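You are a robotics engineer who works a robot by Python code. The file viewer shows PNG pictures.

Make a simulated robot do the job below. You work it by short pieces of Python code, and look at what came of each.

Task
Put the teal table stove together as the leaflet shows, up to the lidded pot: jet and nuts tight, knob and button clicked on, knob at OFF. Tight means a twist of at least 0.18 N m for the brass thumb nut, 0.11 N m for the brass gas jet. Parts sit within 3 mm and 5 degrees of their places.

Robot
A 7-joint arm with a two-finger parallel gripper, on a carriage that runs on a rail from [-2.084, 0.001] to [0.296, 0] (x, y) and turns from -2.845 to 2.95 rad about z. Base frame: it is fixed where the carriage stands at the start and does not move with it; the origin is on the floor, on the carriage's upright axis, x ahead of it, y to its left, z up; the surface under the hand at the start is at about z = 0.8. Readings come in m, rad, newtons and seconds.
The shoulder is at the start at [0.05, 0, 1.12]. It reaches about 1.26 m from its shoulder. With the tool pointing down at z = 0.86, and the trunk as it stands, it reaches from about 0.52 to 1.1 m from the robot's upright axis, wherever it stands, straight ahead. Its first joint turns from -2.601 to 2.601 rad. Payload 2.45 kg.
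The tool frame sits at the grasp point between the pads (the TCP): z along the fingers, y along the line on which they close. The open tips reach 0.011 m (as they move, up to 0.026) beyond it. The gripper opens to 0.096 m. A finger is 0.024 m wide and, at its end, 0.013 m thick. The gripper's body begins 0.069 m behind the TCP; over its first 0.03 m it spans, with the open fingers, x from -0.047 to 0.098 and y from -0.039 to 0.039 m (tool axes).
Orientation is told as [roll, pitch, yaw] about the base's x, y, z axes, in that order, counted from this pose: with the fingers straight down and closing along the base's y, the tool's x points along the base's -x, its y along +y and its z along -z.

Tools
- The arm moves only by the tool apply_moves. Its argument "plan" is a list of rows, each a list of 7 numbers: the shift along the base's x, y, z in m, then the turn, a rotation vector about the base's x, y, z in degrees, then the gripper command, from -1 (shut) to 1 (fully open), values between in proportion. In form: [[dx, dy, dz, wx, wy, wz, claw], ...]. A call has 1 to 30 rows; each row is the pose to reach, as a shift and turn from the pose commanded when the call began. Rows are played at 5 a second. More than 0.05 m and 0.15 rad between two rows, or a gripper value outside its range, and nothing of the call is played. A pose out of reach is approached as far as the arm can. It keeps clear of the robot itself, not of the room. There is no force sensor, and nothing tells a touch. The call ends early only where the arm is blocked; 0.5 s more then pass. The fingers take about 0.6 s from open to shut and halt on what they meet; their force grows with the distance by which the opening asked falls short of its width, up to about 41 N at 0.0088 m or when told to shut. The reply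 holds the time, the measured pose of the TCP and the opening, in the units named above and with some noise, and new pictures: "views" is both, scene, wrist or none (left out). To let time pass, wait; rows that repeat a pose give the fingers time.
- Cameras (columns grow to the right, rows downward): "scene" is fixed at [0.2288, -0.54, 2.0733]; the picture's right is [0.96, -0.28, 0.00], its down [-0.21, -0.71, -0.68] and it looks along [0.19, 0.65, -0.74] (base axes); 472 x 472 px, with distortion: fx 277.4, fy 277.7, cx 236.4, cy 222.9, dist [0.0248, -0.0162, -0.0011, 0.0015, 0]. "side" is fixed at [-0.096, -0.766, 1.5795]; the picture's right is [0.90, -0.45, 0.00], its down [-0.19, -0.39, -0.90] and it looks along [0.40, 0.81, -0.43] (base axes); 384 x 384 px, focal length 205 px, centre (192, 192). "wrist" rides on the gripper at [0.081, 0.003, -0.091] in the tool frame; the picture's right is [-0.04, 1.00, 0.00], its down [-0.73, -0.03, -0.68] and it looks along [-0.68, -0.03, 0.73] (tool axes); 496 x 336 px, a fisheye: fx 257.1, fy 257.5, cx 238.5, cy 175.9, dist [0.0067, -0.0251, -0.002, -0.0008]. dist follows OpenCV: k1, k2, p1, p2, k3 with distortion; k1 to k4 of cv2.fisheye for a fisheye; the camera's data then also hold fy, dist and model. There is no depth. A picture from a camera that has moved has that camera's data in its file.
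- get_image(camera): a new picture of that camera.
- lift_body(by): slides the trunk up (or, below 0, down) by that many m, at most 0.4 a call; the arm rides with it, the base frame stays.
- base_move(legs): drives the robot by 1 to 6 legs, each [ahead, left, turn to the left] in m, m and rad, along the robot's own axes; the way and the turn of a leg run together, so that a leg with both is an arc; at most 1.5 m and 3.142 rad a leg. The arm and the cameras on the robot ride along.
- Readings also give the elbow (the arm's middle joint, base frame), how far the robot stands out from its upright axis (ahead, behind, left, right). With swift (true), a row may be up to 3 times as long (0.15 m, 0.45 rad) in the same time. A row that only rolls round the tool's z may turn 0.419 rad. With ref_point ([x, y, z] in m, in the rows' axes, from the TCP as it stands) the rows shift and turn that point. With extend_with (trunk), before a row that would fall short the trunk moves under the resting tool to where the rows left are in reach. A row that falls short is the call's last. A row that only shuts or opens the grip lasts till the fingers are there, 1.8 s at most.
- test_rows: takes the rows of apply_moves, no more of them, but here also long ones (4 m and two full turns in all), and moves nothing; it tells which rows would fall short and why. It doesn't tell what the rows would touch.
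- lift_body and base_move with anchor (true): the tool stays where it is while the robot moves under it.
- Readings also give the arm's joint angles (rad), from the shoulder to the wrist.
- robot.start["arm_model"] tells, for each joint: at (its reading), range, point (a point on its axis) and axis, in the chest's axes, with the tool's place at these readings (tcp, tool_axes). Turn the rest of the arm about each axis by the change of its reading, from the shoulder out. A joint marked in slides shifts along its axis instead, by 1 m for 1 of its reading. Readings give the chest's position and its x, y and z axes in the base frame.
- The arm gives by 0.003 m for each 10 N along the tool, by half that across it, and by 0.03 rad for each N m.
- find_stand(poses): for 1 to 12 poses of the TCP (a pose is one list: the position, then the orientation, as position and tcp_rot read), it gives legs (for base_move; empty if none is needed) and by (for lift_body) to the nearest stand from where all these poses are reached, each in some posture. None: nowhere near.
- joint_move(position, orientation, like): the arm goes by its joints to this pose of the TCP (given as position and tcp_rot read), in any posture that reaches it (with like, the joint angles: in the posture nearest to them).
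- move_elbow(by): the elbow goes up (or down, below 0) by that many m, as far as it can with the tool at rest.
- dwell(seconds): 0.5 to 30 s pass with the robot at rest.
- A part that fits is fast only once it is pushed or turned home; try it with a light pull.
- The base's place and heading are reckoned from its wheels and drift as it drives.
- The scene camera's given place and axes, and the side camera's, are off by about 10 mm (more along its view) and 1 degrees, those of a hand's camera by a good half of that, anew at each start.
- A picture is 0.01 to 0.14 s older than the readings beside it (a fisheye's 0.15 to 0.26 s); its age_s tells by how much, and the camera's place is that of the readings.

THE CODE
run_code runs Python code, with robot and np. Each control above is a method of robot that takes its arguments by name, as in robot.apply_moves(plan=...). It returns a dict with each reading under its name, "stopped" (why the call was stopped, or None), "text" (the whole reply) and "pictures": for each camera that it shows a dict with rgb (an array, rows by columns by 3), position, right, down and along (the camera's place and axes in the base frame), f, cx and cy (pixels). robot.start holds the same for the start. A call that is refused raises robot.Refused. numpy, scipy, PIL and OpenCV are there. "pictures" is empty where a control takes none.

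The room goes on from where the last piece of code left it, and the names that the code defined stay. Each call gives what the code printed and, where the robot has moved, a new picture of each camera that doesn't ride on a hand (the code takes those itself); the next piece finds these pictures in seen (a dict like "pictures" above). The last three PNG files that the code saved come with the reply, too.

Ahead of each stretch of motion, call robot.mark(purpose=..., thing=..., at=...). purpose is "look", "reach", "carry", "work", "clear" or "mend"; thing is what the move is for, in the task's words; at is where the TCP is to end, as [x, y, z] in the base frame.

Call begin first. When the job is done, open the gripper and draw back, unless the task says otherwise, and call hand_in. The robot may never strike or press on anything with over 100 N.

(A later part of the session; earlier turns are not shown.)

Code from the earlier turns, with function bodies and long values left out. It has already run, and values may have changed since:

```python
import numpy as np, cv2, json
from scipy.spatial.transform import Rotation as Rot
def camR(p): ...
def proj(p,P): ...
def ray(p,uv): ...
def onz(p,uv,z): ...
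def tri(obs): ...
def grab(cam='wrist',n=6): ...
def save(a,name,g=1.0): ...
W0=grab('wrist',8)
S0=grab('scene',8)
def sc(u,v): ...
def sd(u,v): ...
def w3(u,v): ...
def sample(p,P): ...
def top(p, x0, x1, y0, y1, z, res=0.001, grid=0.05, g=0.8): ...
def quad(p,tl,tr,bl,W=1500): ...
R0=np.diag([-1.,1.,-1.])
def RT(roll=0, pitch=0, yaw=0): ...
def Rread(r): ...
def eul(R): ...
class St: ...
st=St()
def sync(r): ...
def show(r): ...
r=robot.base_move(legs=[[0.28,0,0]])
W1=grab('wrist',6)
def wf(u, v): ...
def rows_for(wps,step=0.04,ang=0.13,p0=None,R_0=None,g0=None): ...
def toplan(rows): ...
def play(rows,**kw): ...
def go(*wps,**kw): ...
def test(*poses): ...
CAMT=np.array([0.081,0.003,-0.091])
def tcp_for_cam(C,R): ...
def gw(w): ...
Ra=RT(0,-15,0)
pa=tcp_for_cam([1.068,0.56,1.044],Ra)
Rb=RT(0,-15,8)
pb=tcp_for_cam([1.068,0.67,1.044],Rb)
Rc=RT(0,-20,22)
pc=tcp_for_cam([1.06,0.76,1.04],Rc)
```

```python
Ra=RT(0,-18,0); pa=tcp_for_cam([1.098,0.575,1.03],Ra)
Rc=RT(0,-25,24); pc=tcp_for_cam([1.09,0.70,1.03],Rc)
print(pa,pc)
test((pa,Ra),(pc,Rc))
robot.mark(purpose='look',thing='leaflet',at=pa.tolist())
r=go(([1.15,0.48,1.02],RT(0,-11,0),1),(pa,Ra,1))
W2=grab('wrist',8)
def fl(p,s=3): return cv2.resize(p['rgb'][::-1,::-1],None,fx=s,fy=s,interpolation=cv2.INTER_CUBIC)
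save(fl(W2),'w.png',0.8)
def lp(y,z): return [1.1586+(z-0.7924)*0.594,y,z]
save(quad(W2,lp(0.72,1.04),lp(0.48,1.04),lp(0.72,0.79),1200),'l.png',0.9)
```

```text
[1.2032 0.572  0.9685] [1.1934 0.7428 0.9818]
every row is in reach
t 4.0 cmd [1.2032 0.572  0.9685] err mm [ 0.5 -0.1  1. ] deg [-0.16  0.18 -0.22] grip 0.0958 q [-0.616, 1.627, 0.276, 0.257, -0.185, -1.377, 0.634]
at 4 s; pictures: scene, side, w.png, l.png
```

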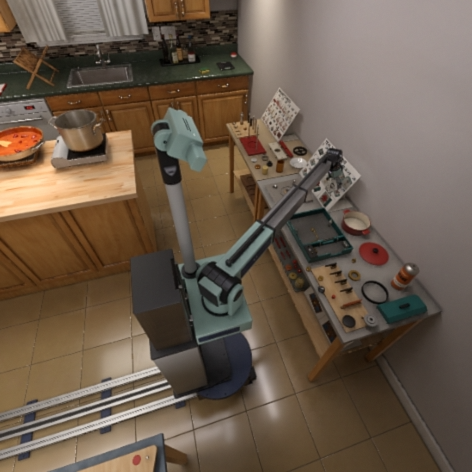

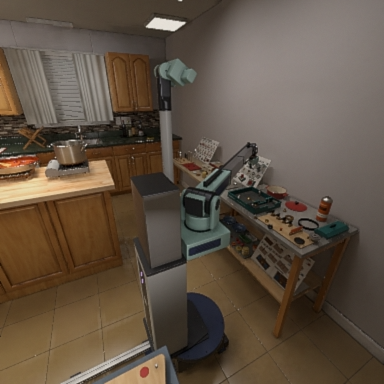

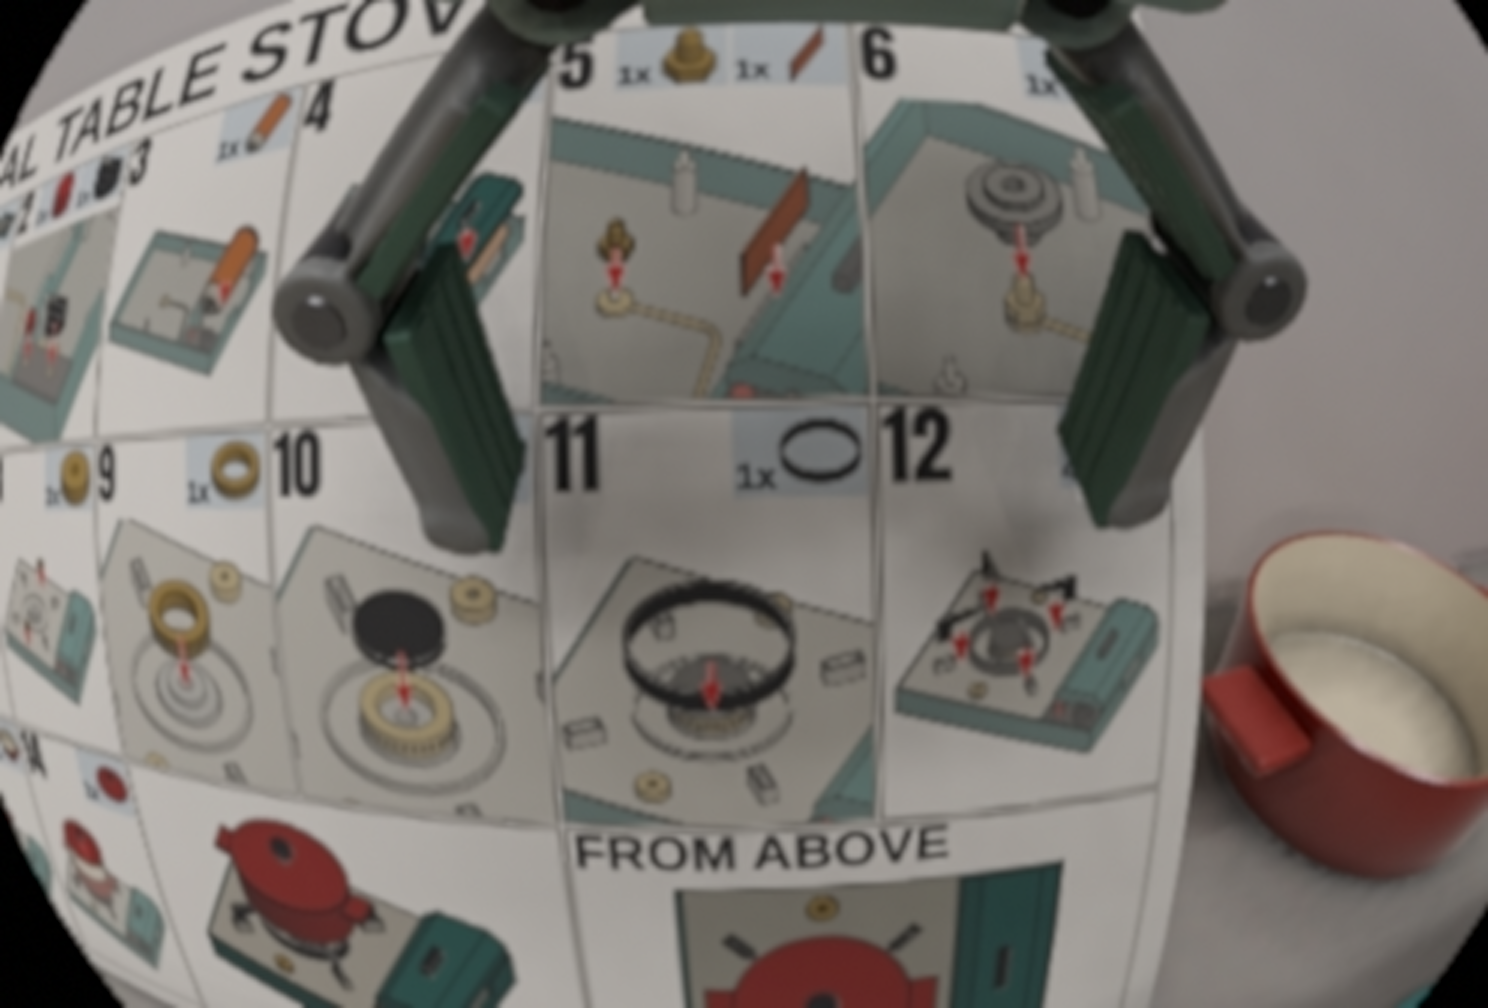

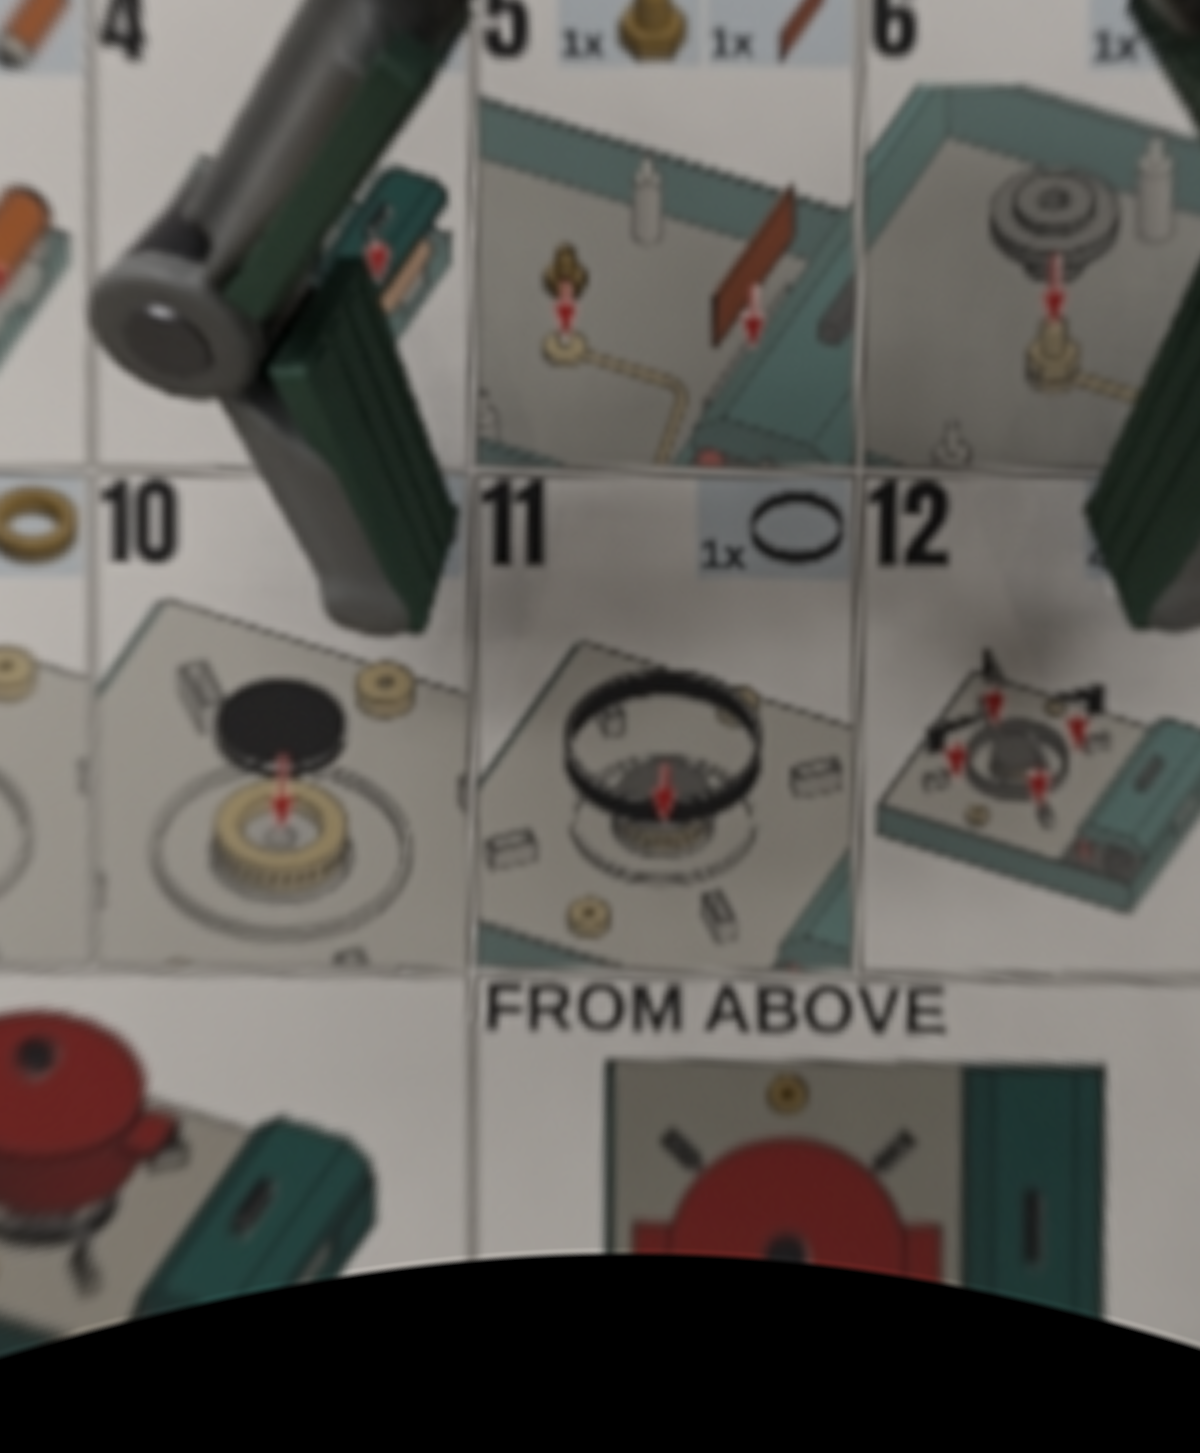

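```python
Rc=RT(0,-27,27); pc=tcp_for_cam([1.095,0.725,1.03],Rc)
print(pc)
test((pc,Rc))
robot.mark(purpose='look',thing='leaflet',at=pc.tolist())
r=go((pc,Rc,1))
W3=grab('wrist',8)
save(fl(W3),'w.png',0.8)
save(quad(W3,lp(0.92,1.06),lp(0.66,1.06),lp(0.92,0.80),1200),'l.png',0.8)
```

```text
[1.1975 0.7738 0.9857]
would fall short: row 1 (row 1: joint 3, 4 at its end (1 is at the shoulder); short by 0.031 m and 0.07 rad; no clear posture reaches the last pose from here; with extend_with the robot looks for a place from which the rows are in reach)
t 5.6 cmd [1.1975 0.7738 0.9857] err mm [ -1.6 -35.   -2.2] deg [-0.49  1.56 -4.61] grip 0.0958 q [-0.733, 1.627, 0.298, 0.295, -0.152, -1.21, 0.368] 
time_s: 5.6
position: [1.1959, 0.7388, 0.9835]
tcp_rot: [0.004, -0.443, 0.389]
grip_width: 0.0958
joint angles: [-0.733, 1.627, 0.298, 0.295, -0.152, -1.21, 0.368]
elbow: [1.0329, 0.6358, 1.1725]
out of reach, approached as far as the arm can: row 6 (row 6: joint 3, 4 at its end (1 is at the shoulder); short by 0.034 m and 0.087 rad)
joints allow a turn about the tool's z of: [2.618, -3.316]
trunk travel left (down, up): [-0.625, 0.085]
robot x, y, heading: [0.2789, 0.0022, -0.001]
stands out: [0.954, 2.574, 0.801, 0.218]
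chest position: [0.2798, 0.0003, 1.1206]
chest axes: [[1.0, -0.0001, 0.0], [0.0001, 1.0, 0.0], [0.0, 0.0, 1.0]]
at 6 s; pictures: scene, side, w.png, l.png
```

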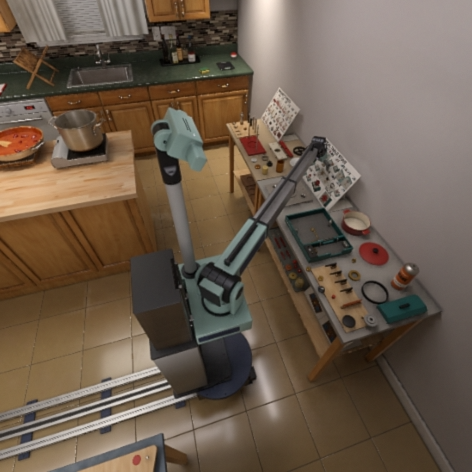

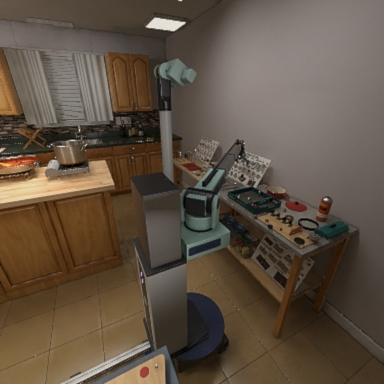

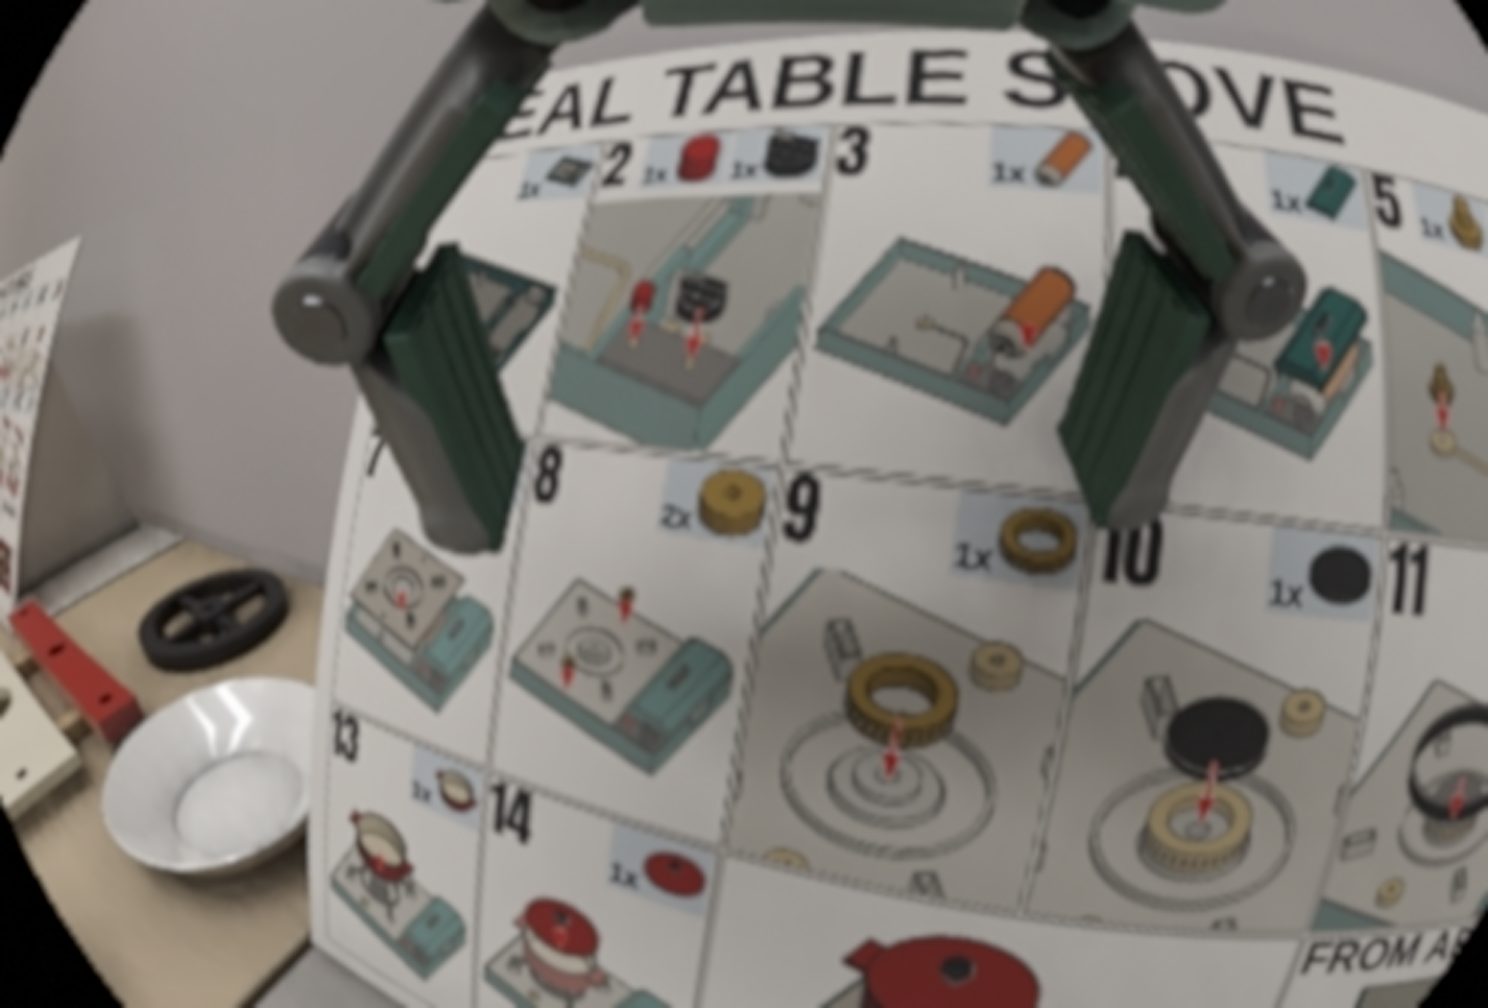

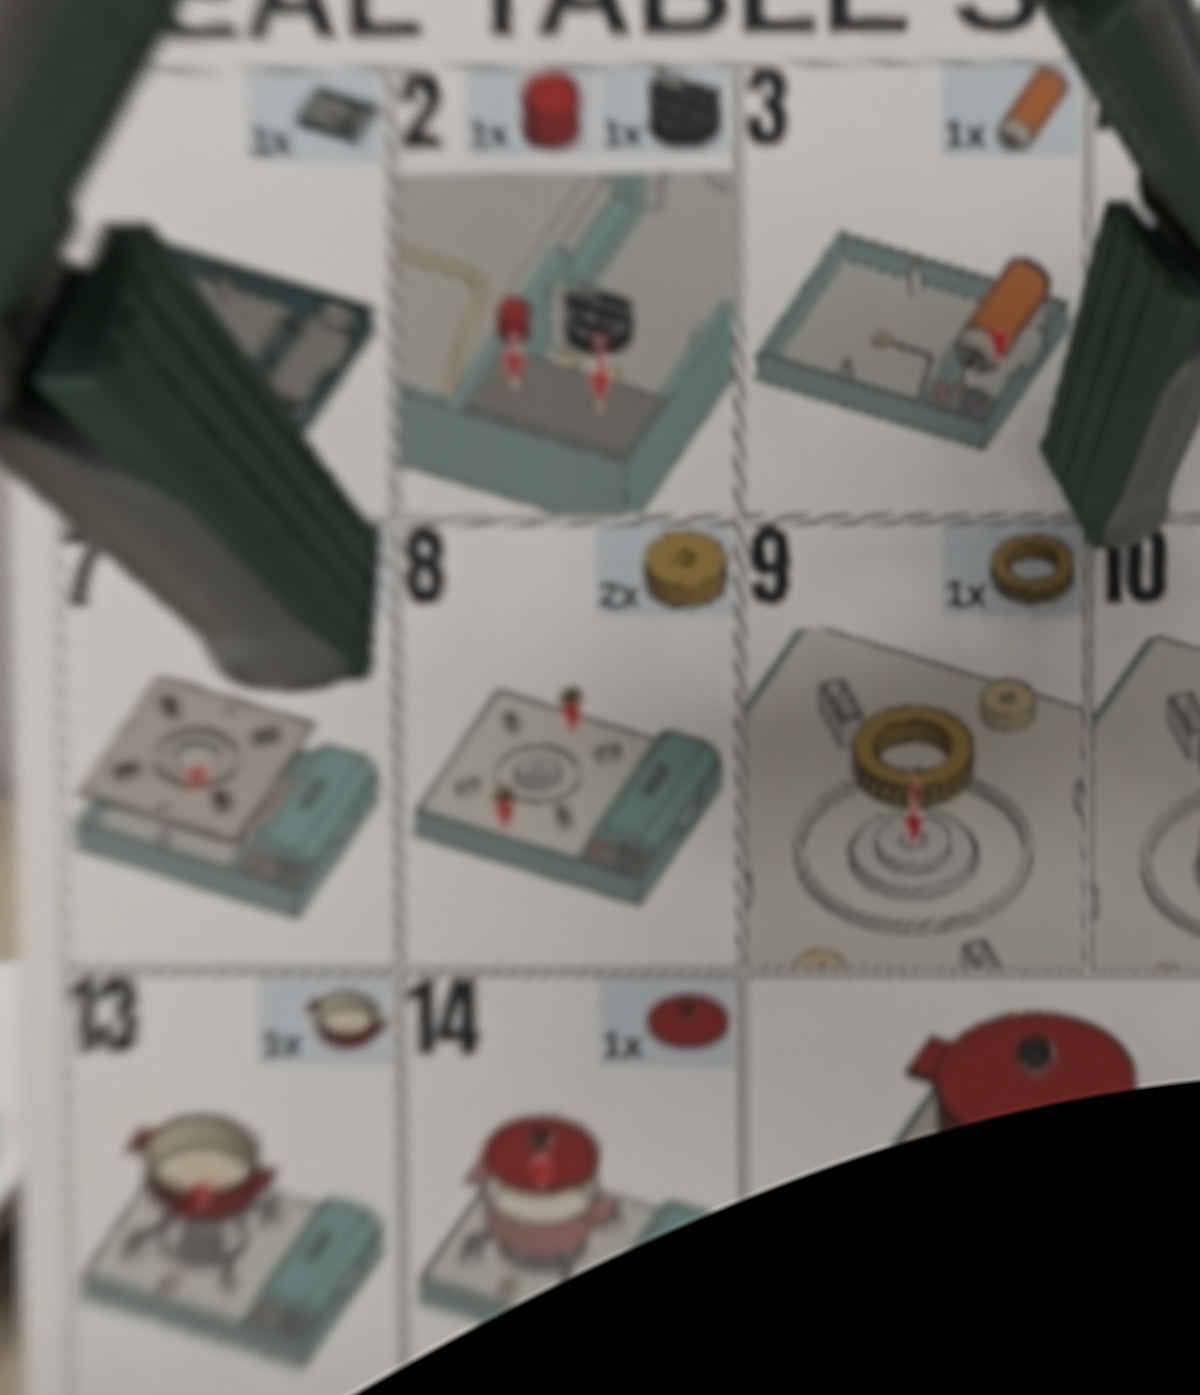

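```python
sync(st.r)
W3=grab('wrist',30)
def sharp(p,sig=0.9,it=12):
    a=np.asarray(p['rgb'],np.float32)+1; e=a.copy()
    for _ in range(it):
        e=e*cv2.GaussianBlur(a/(cv2.GaussianBlur(e,(0,0),sig)+1e-3),(0,0),sig)
    q=dict(p); q['rgb']=e-1; return q
def crop(p,u0,v0,u1,v1,s=8,flip=True):
    # coords in flipped 3x picture
    a=p['rgb'][::-1,::-1] if flip else p['rgb']
    return cv2.resize(a[v0//3:v1//3,u0//3:u1//3],None,fx=s,fy=s,interpolation=cv2.INTER_LANCZOS4)
q=sharp(W3,1.0,20)
save(crop(q,510,110,1140,460,7),'a.png',0.75)
save(crop(q,1150,150,1488,480,9),'b.png',0.75)
q=sharp(W2,1.0,15)
save(np.hstack([crop(q,870,500,1190,800,7),crop(q,550,100,870,400,7)]),'c.png',0.75)
```

```text
at 6 s; pictures: a.png, b.png, c.png
```

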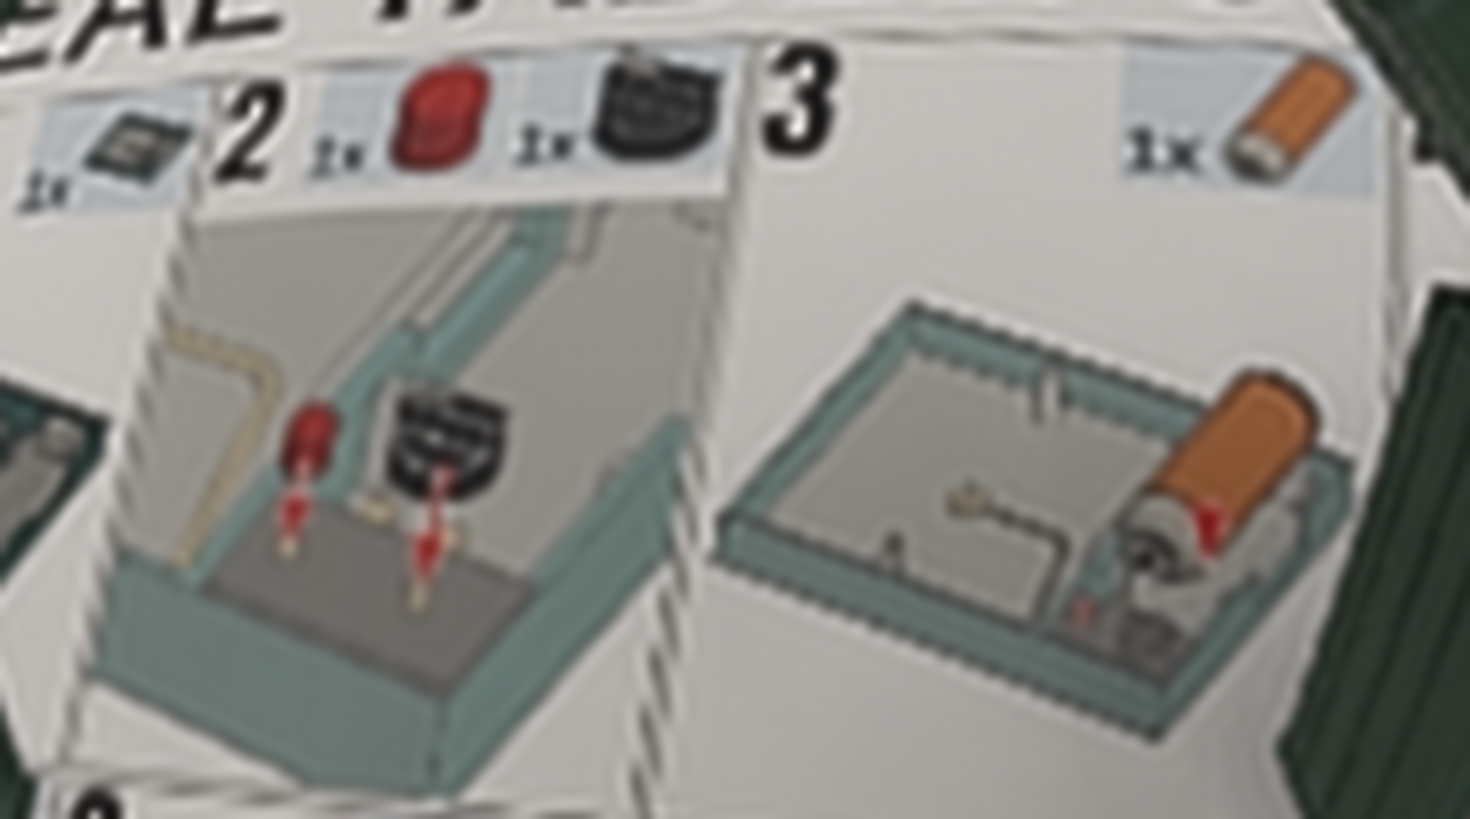

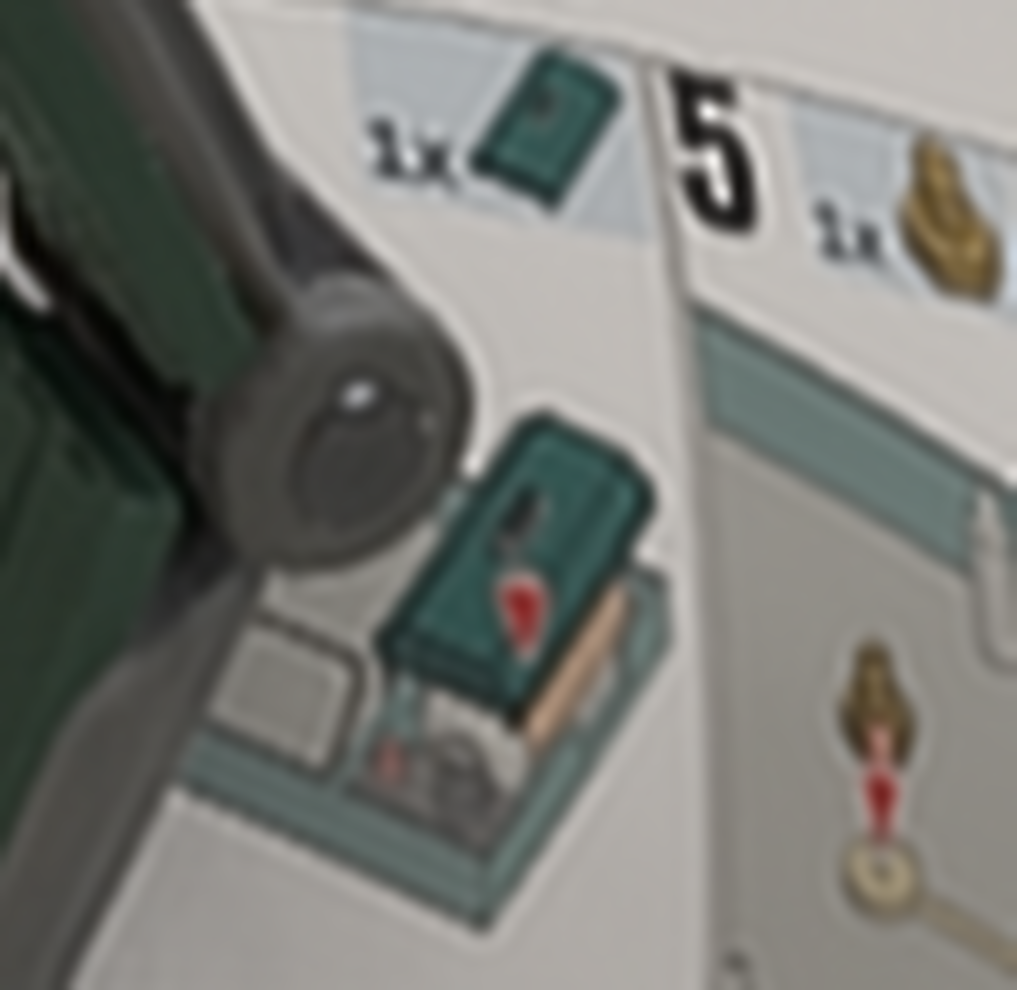

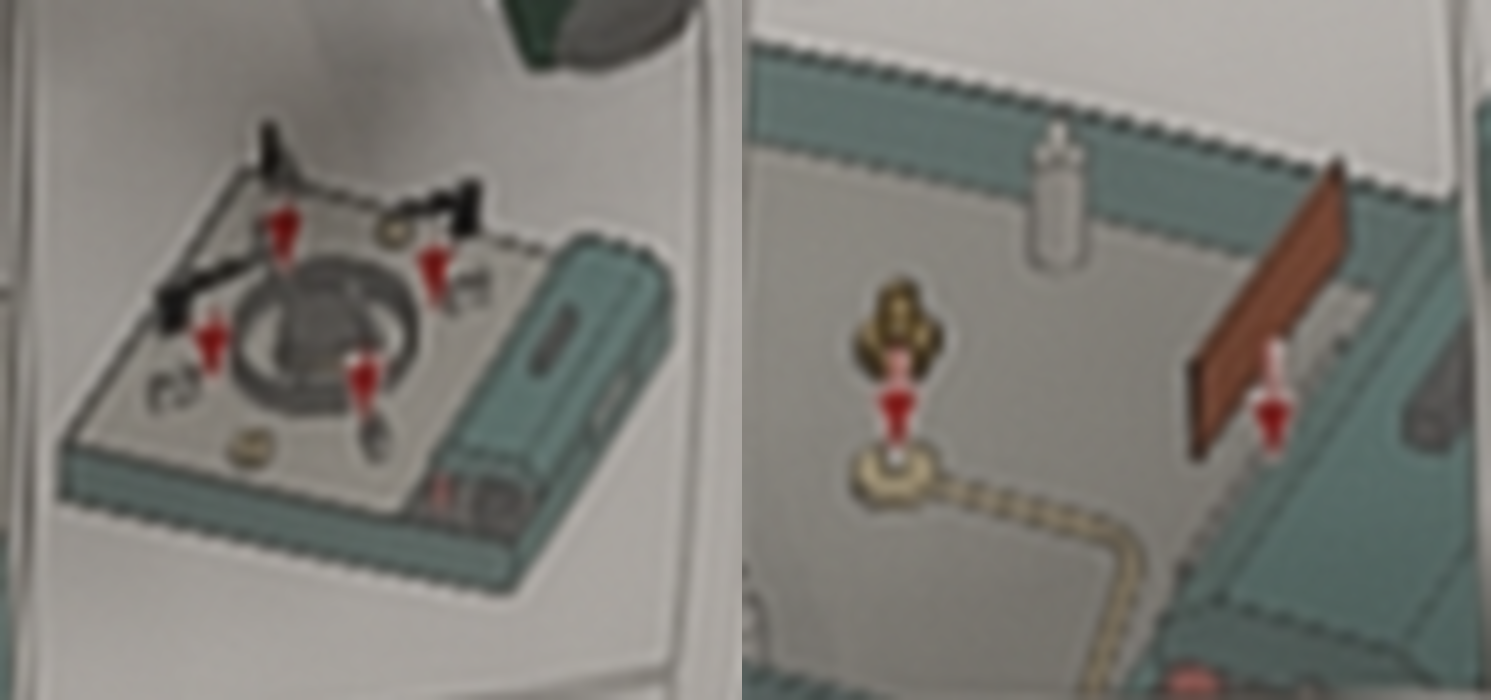

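```python
AM=robot.start['arm_model']
def fk(q,chest=(0.2798,0,1.1205)):
    p=np.array(AM['tcp'],float); R=np.array(AM['tool_axes'],float).T
    for i in range(6,-1,-1):
        d=q[i]-AM['at'][i]; a=np.array(AM['axis'][i],float); a/=np.linalg.norm(a); o=np.array(AM['point'][i])
        if AM['slides'][i]: p=p+a*d
        else:
            M=Rot.from_rotvec(a*d).as_matrix(); p=o+M@(p-o); R=M@R
    return p+np.array(chest),R
V={}
def snap(name,n=10):
    p=grab('wrist',n); p['r']=st.r; p['cp']=st.p.copy(); p['cR']=st.R.copy(); p['g']=st.g; V[name]=p; return p
W2['r']=st.log[0][3]; W2['cp']=st.log[0][0]; W2['cR']=st.log[0][1]; V['W2']=W2
W3['r']=st.r; W3['cp']=st.p.copy(); W3['cR']=st.R.copy(); V['W3']=W3
W0['r']=robot.start; V['W0']=W0; V['W1']=W1
def safe(rows):
    idx=list(range(len(rows)))
    if len(idx)>30: idx=sorted(set(np.linspace(0,len(rows)-1,30).round().astype(int)))
    t=robot.test_rows(plan=toplan([rows[i] for i in idx]))['text']
    if 'every row is in reach' not in t: raise RuntimeError(t)
def go(*wps,check=True,**kw):
    k={a:kw.pop(a) for a in ('step','ang') if a in kw}
    rows=rows_for(wps,**k)
    if check: safe(rows)
    return play(rows,**kw)
robot.mark(purpose='reach',thing='red button',at=[0.89,-0.07,0.81])
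r=go(([1.10,0.60,0.99],RT(0,-12,15),1),([1.0,0.33,0.95],RT(0,0,0),1))
A=snap('A')
print(fk(r['joint angles'])[0]-st.p)
save(fl(sharp(A)),'w.png',0.75)
```

```text
t 8.7 cmd [1.   0.33 0.95] err mm [3.1 1.7 0.8] deg [ 0.34 -0.29  0.29] grip 0.0958 q [-0.457, 1.634, 0.147, 0.143, 0.002, -1.627, 0.452] 
[0.0027 0.0014 0.0013]
at 9 s; pictures: scene, side, w.png
```

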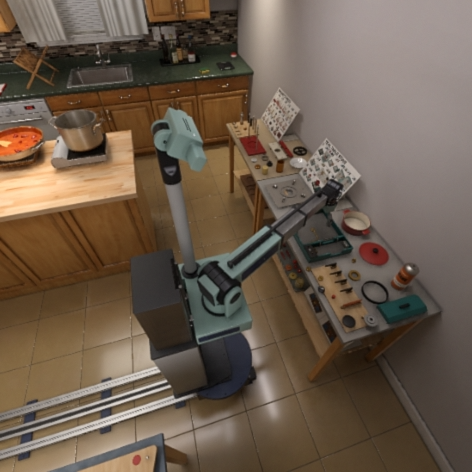

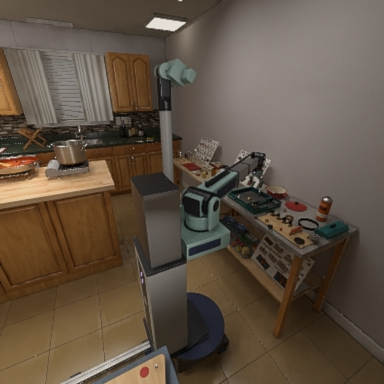

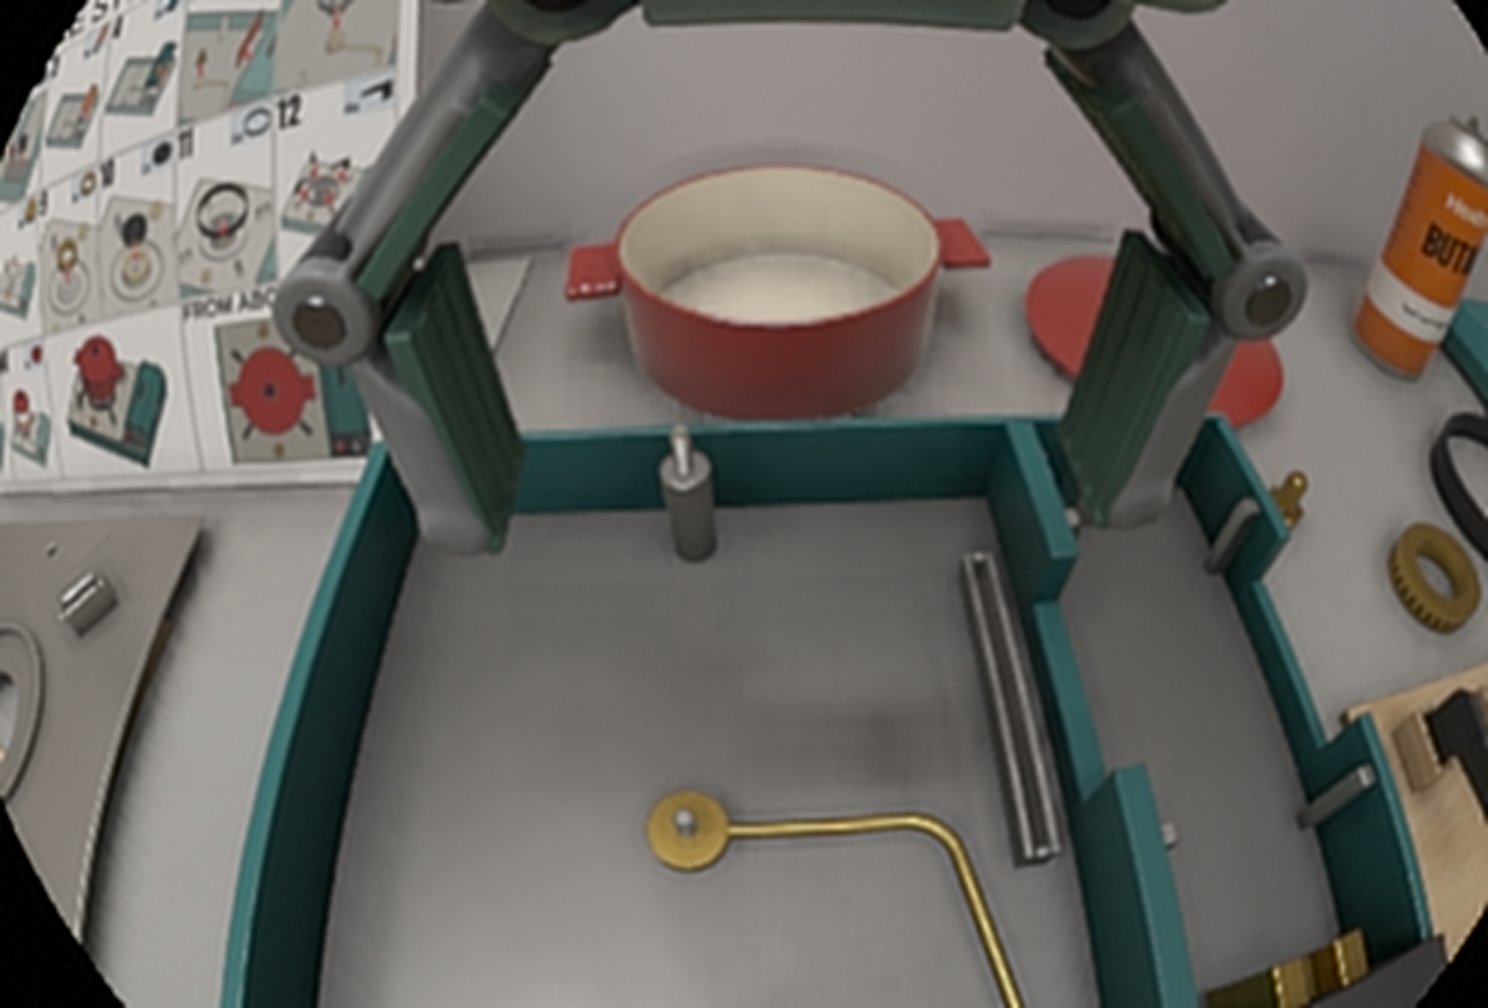

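```python
def resync(w=1.0):
    r=st.r; p,R=fk(r['joint angles'])
    pm=(p+np.array(r['position']))/2; Rm=Rot.from_matrix([R,Rread(r)]).mean().as_matrix()
    st.p=st.p+w*(pm-st.p); st.R=Rot.from_rotvec(w*Rot.from_matrix(Rm@st.R.T).as_rotvec()).as_matrix()@st.R
resync(); A['cp']=st.p.copy(); A['cR']=st.R.copy()
r=go(([0.925,0.17,0.925],RT(0,0,0),gw(0.085)))
B=snap('B')
print(fk(r['joint angles'])[0]-st.p, eul(fk(r['joint angles'])[1]))
save(fl(sharp(B)),'w.png',0.75)
```

```text
t 10.3 cmd [0.925 0.17  0.925] err mm [-1.6 -1.9  0.8] deg [-0.17 -0.17 -0.17] grip 0.0846 q [-0.278, 1.606, 0.08, 0.077, -0.002, -1.602, 0.279] 
[-0.0012 -0.0009  0.0007] [-0.0476 -0.2575 -0.0655]
at 10 s; pictures: scene, side, w.png
```

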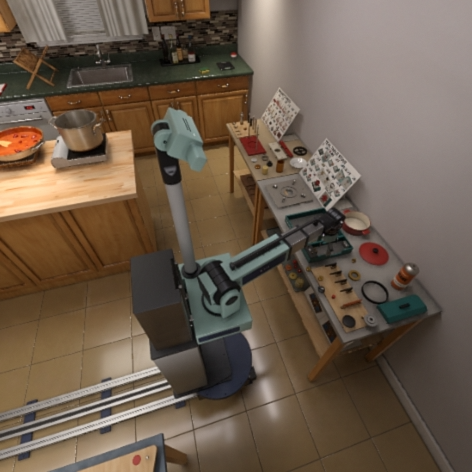

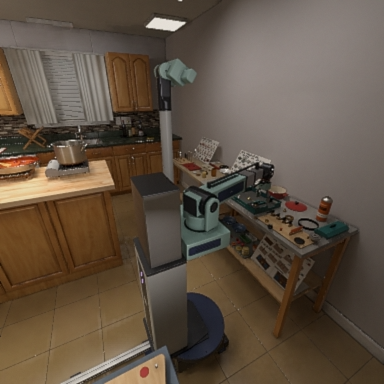

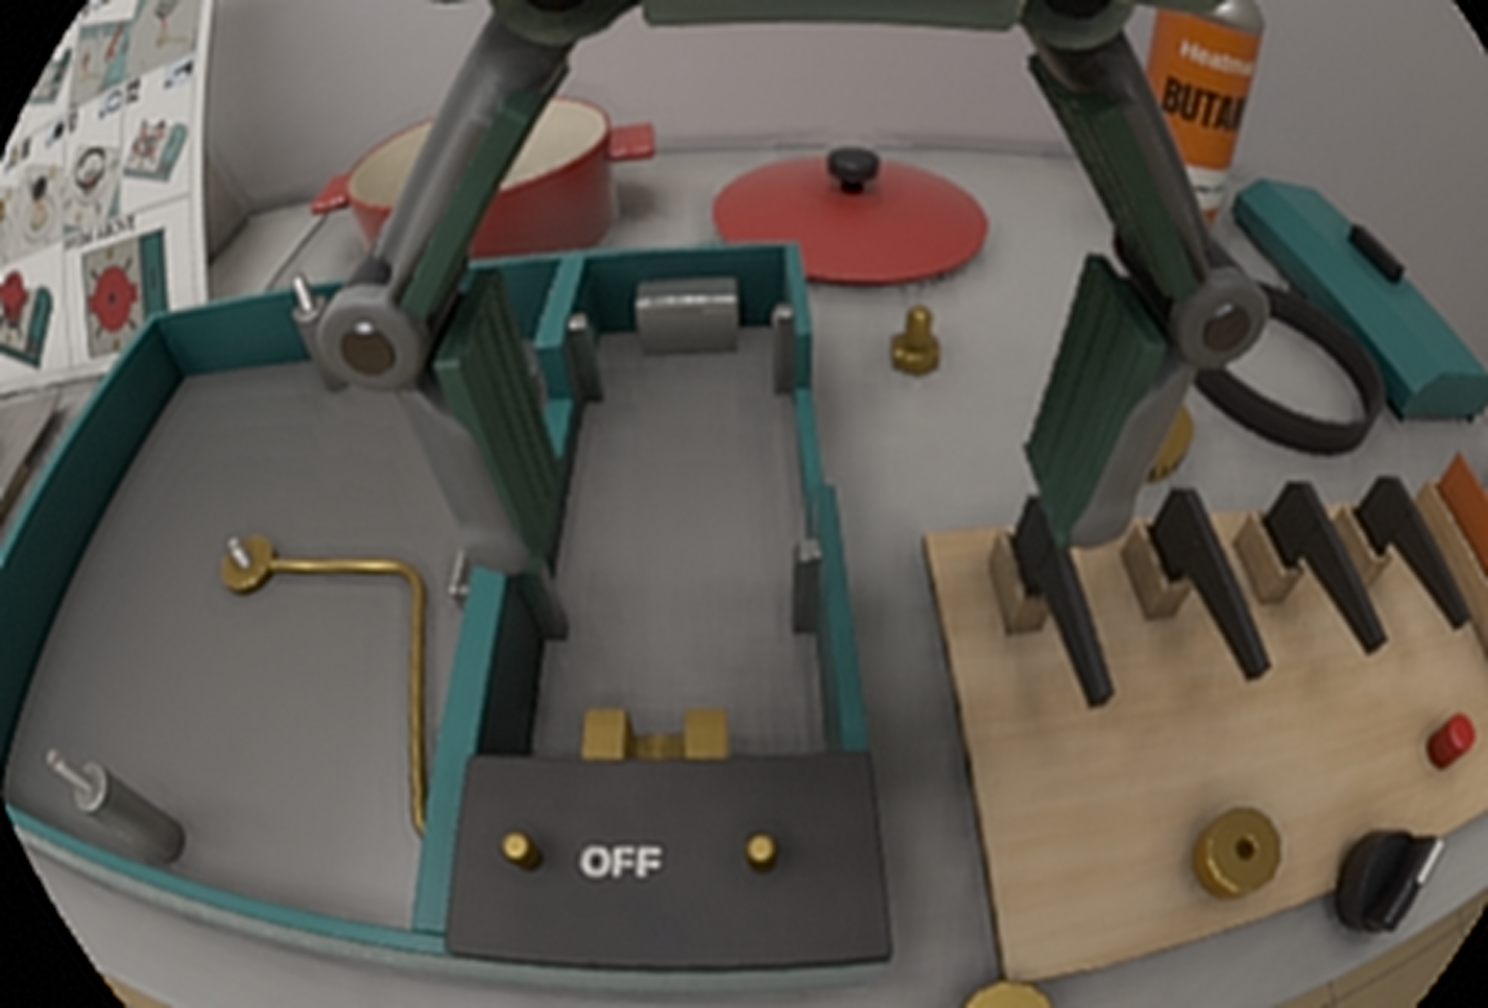

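```python
print('button',tri([(W0,w3(95,296)),(B,wf(1458,728))]))
print('stemL',tri([(W0,w3(437,240)),(B,wf(515,846))]))
print('stemR',tri([(W0,w3(352,253)),(B,wf(762,850))]))
print('jetstud',tri([(A,wf(685,817)),(B,wf(232,542))]))
print('rear stud',tri([(A,wf(680,429)),(B,wf(299,279))]))
print('nut',tri([(W0,w3(200,243)),(B,wf(1246,848))]))
print('board corner',tri([(W0,w3(360,399)),(B,wf(924,535)),(A,wf(1346,710))]))
print('board corner2',tri([(W0,w3(294,188)),(B,wf(1005,978))]))
```

```text
button (array([ 0.8908, -0.0857,  0.8114]), [[-0.2, 0.7], [0.4, -1.2]])
stemL (array([0.8804, 0.2193, 0.8736]), [[0.0, 0.2], [-0.1, -0.6]])
stemR (array([0.8801, 0.1729, 0.8742]), [[0.1, 0.2], [-0.1, -0.7]])
jetstud (array([0.9887, 0.358 , 0.8329]), [[0.6, -1.2], [-0.5, 0.9]])
rear stud (array([1.1003, 0.3598, 0.8714]), [[1.0, -2.5], [-0.8, 1.9]])
nut (array([0.8777, 0.0247, 0.8025]), [[0.6, 0.3], [-1.3, -0.6]])
board corner (array([1.0025, 0.1136, 0.8134]), [[-0.1, 0.0], [-0.6, 1.7], [0.7, -1.5]])
board corner2 (array([0.855 , 0.1134, 0.8136]), [[0.3, 0.4], [-0.7, -0.9]])
at 10 s; pictures: none, as the robot has not moved
```

```python
r=go(([0.895,-0.085,0.885],RT(0,0,0),gw(0.05)))
C=snap('C')
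print(fk(r['joint angles'])[0]-st.p, eul(fk(r['joint angles'])[1]))
save(fl(sharp(C)),'w.png',0.75)
```

```text
t 12.3 cmd [ 0.895 -0.085  0.885] err mm [-0.8 -1.7 -0.9] deg [ 0.17  0.29 -0.12] grip 0.0498 q [0.154, 1.536, 0.058, 0.054, 0.002, -1.539, -0.152] 
[-0.0008 -0.0021 -0.0009] [ 0.1363  0.1477 -0.1224]
at 12 s; pictures: scene, side, w.png
```

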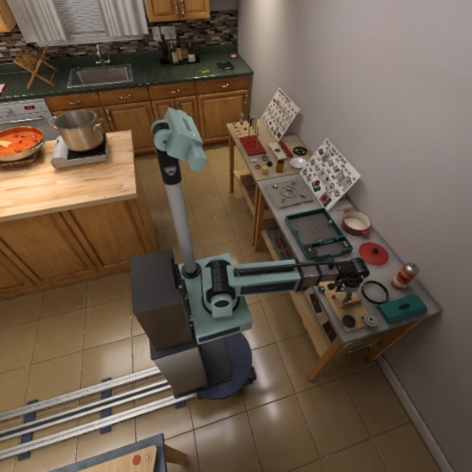

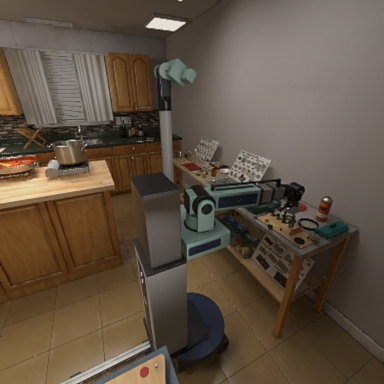

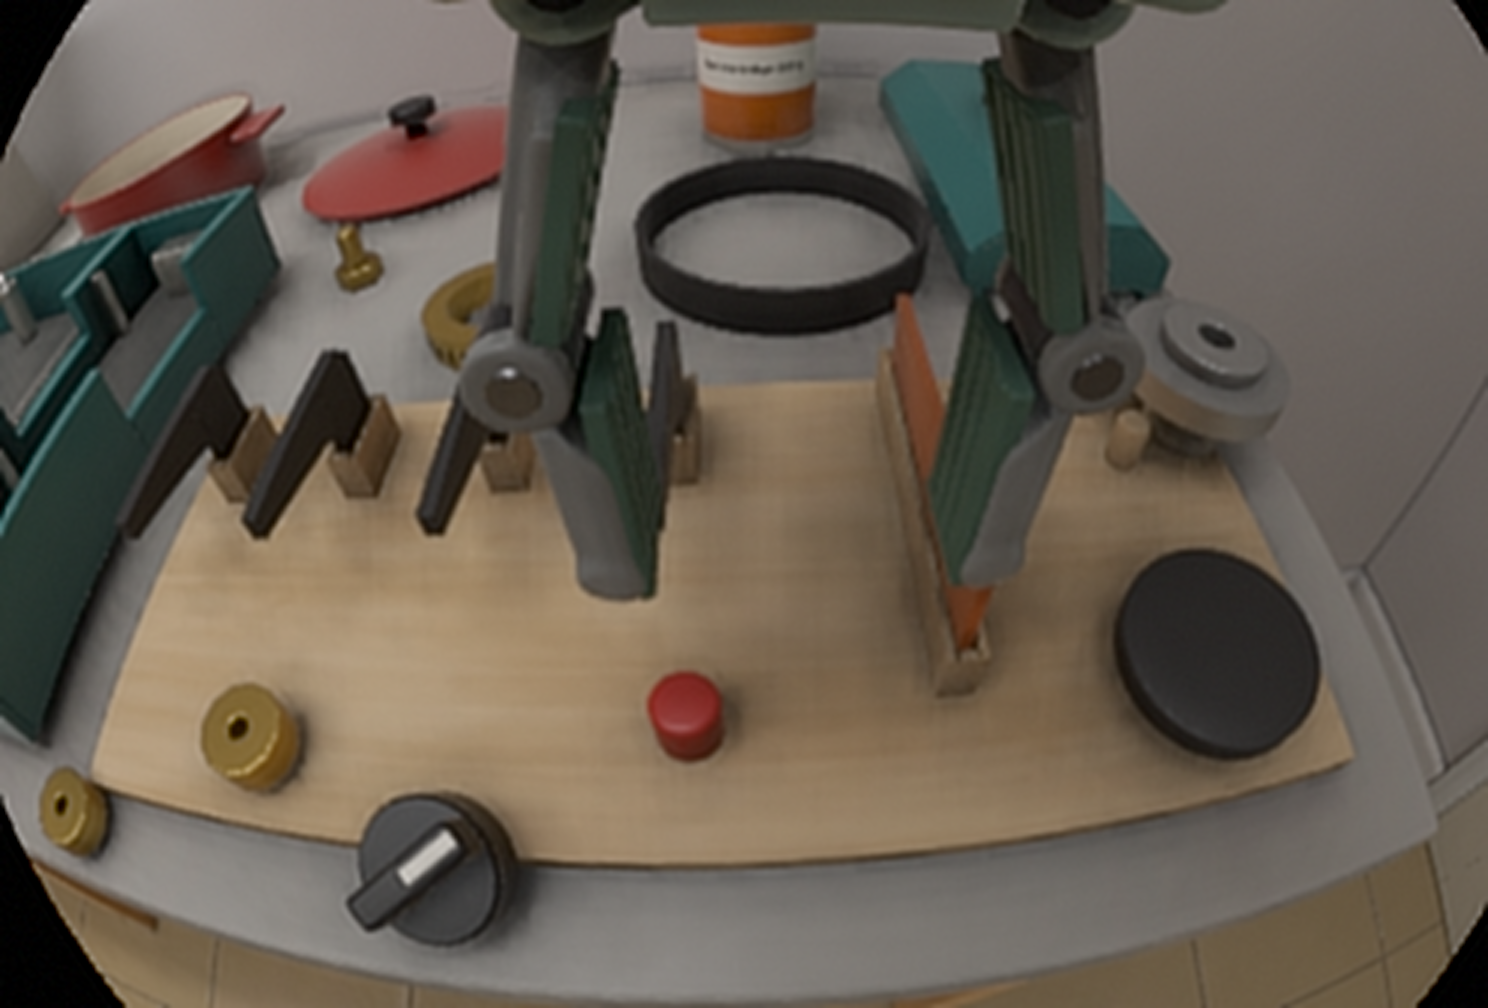

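```python
def zoom(p,u0,v0,u1,v1,s=8,g=0.7,marks=None,tick=10,sh=True):
    """raw pixel coords of the FLIPPED picture (496x336); ticks give these coords"""
    q=sharp(p,0.9,10) if sh else p
    a=q['rgb'][::-1,::-1]
    im=cv2.resize(a[v0:v1,u0:u1],None,fx=s,fy=s,interpolation=cv2.INTER_CUBIC)
    im=(255*(np.clip(im,0,255)/255)**g).astype(np.uint8).copy()
    if marks is not None:
        for m in marks:
            col=(0,255,0)
            if isinstance(m,tuple): m,col=m
            uv=proj(p,np.asarray(m,float).reshape(-1,3)); uv=np.array([495,335])-uv
            xy=(uv-[u0,v0]+.5)*s-.5
            if len(xy)==1: cv2.drawMarker(im,tuple(int(round(t)) for t in xy[0]),col,cv2.MARKER_CROSS,9,1)
            else: cv2.polylines(im,[np.round(xy*8).astype(np.int32)],False,col,1,cv2.LINE_AA,3)
    if tick:
        for u in range((u0//tick+1)*tick,u1,tick):
            x=int((u-u0+.5)*s); cv2.line(im,(x,0),(x,6),(255,255,0),1); cv2.putText(im,str(u),(x-12,18),0,0.38,(255,255,0),1)
        for v in range((v0//tick+1)*tick,v1,tick):
            y=int((v-v0+.5)*s); cv2.line(im,(0,y),(6,y),(255,255,0),1); cv2.putText(im,str(v),(8,y+4),0,0.38,(255,255,0),1)
    return im
def F(u,v): return (495-u,335-v)
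save(zoom(C,150,90,390,210,6,0.55),'a.png')
save(zoom(W1,85,65,445,195,4,0.55),'b.png')
```

```text
at 12 s; pictures: a.png, b.png
```

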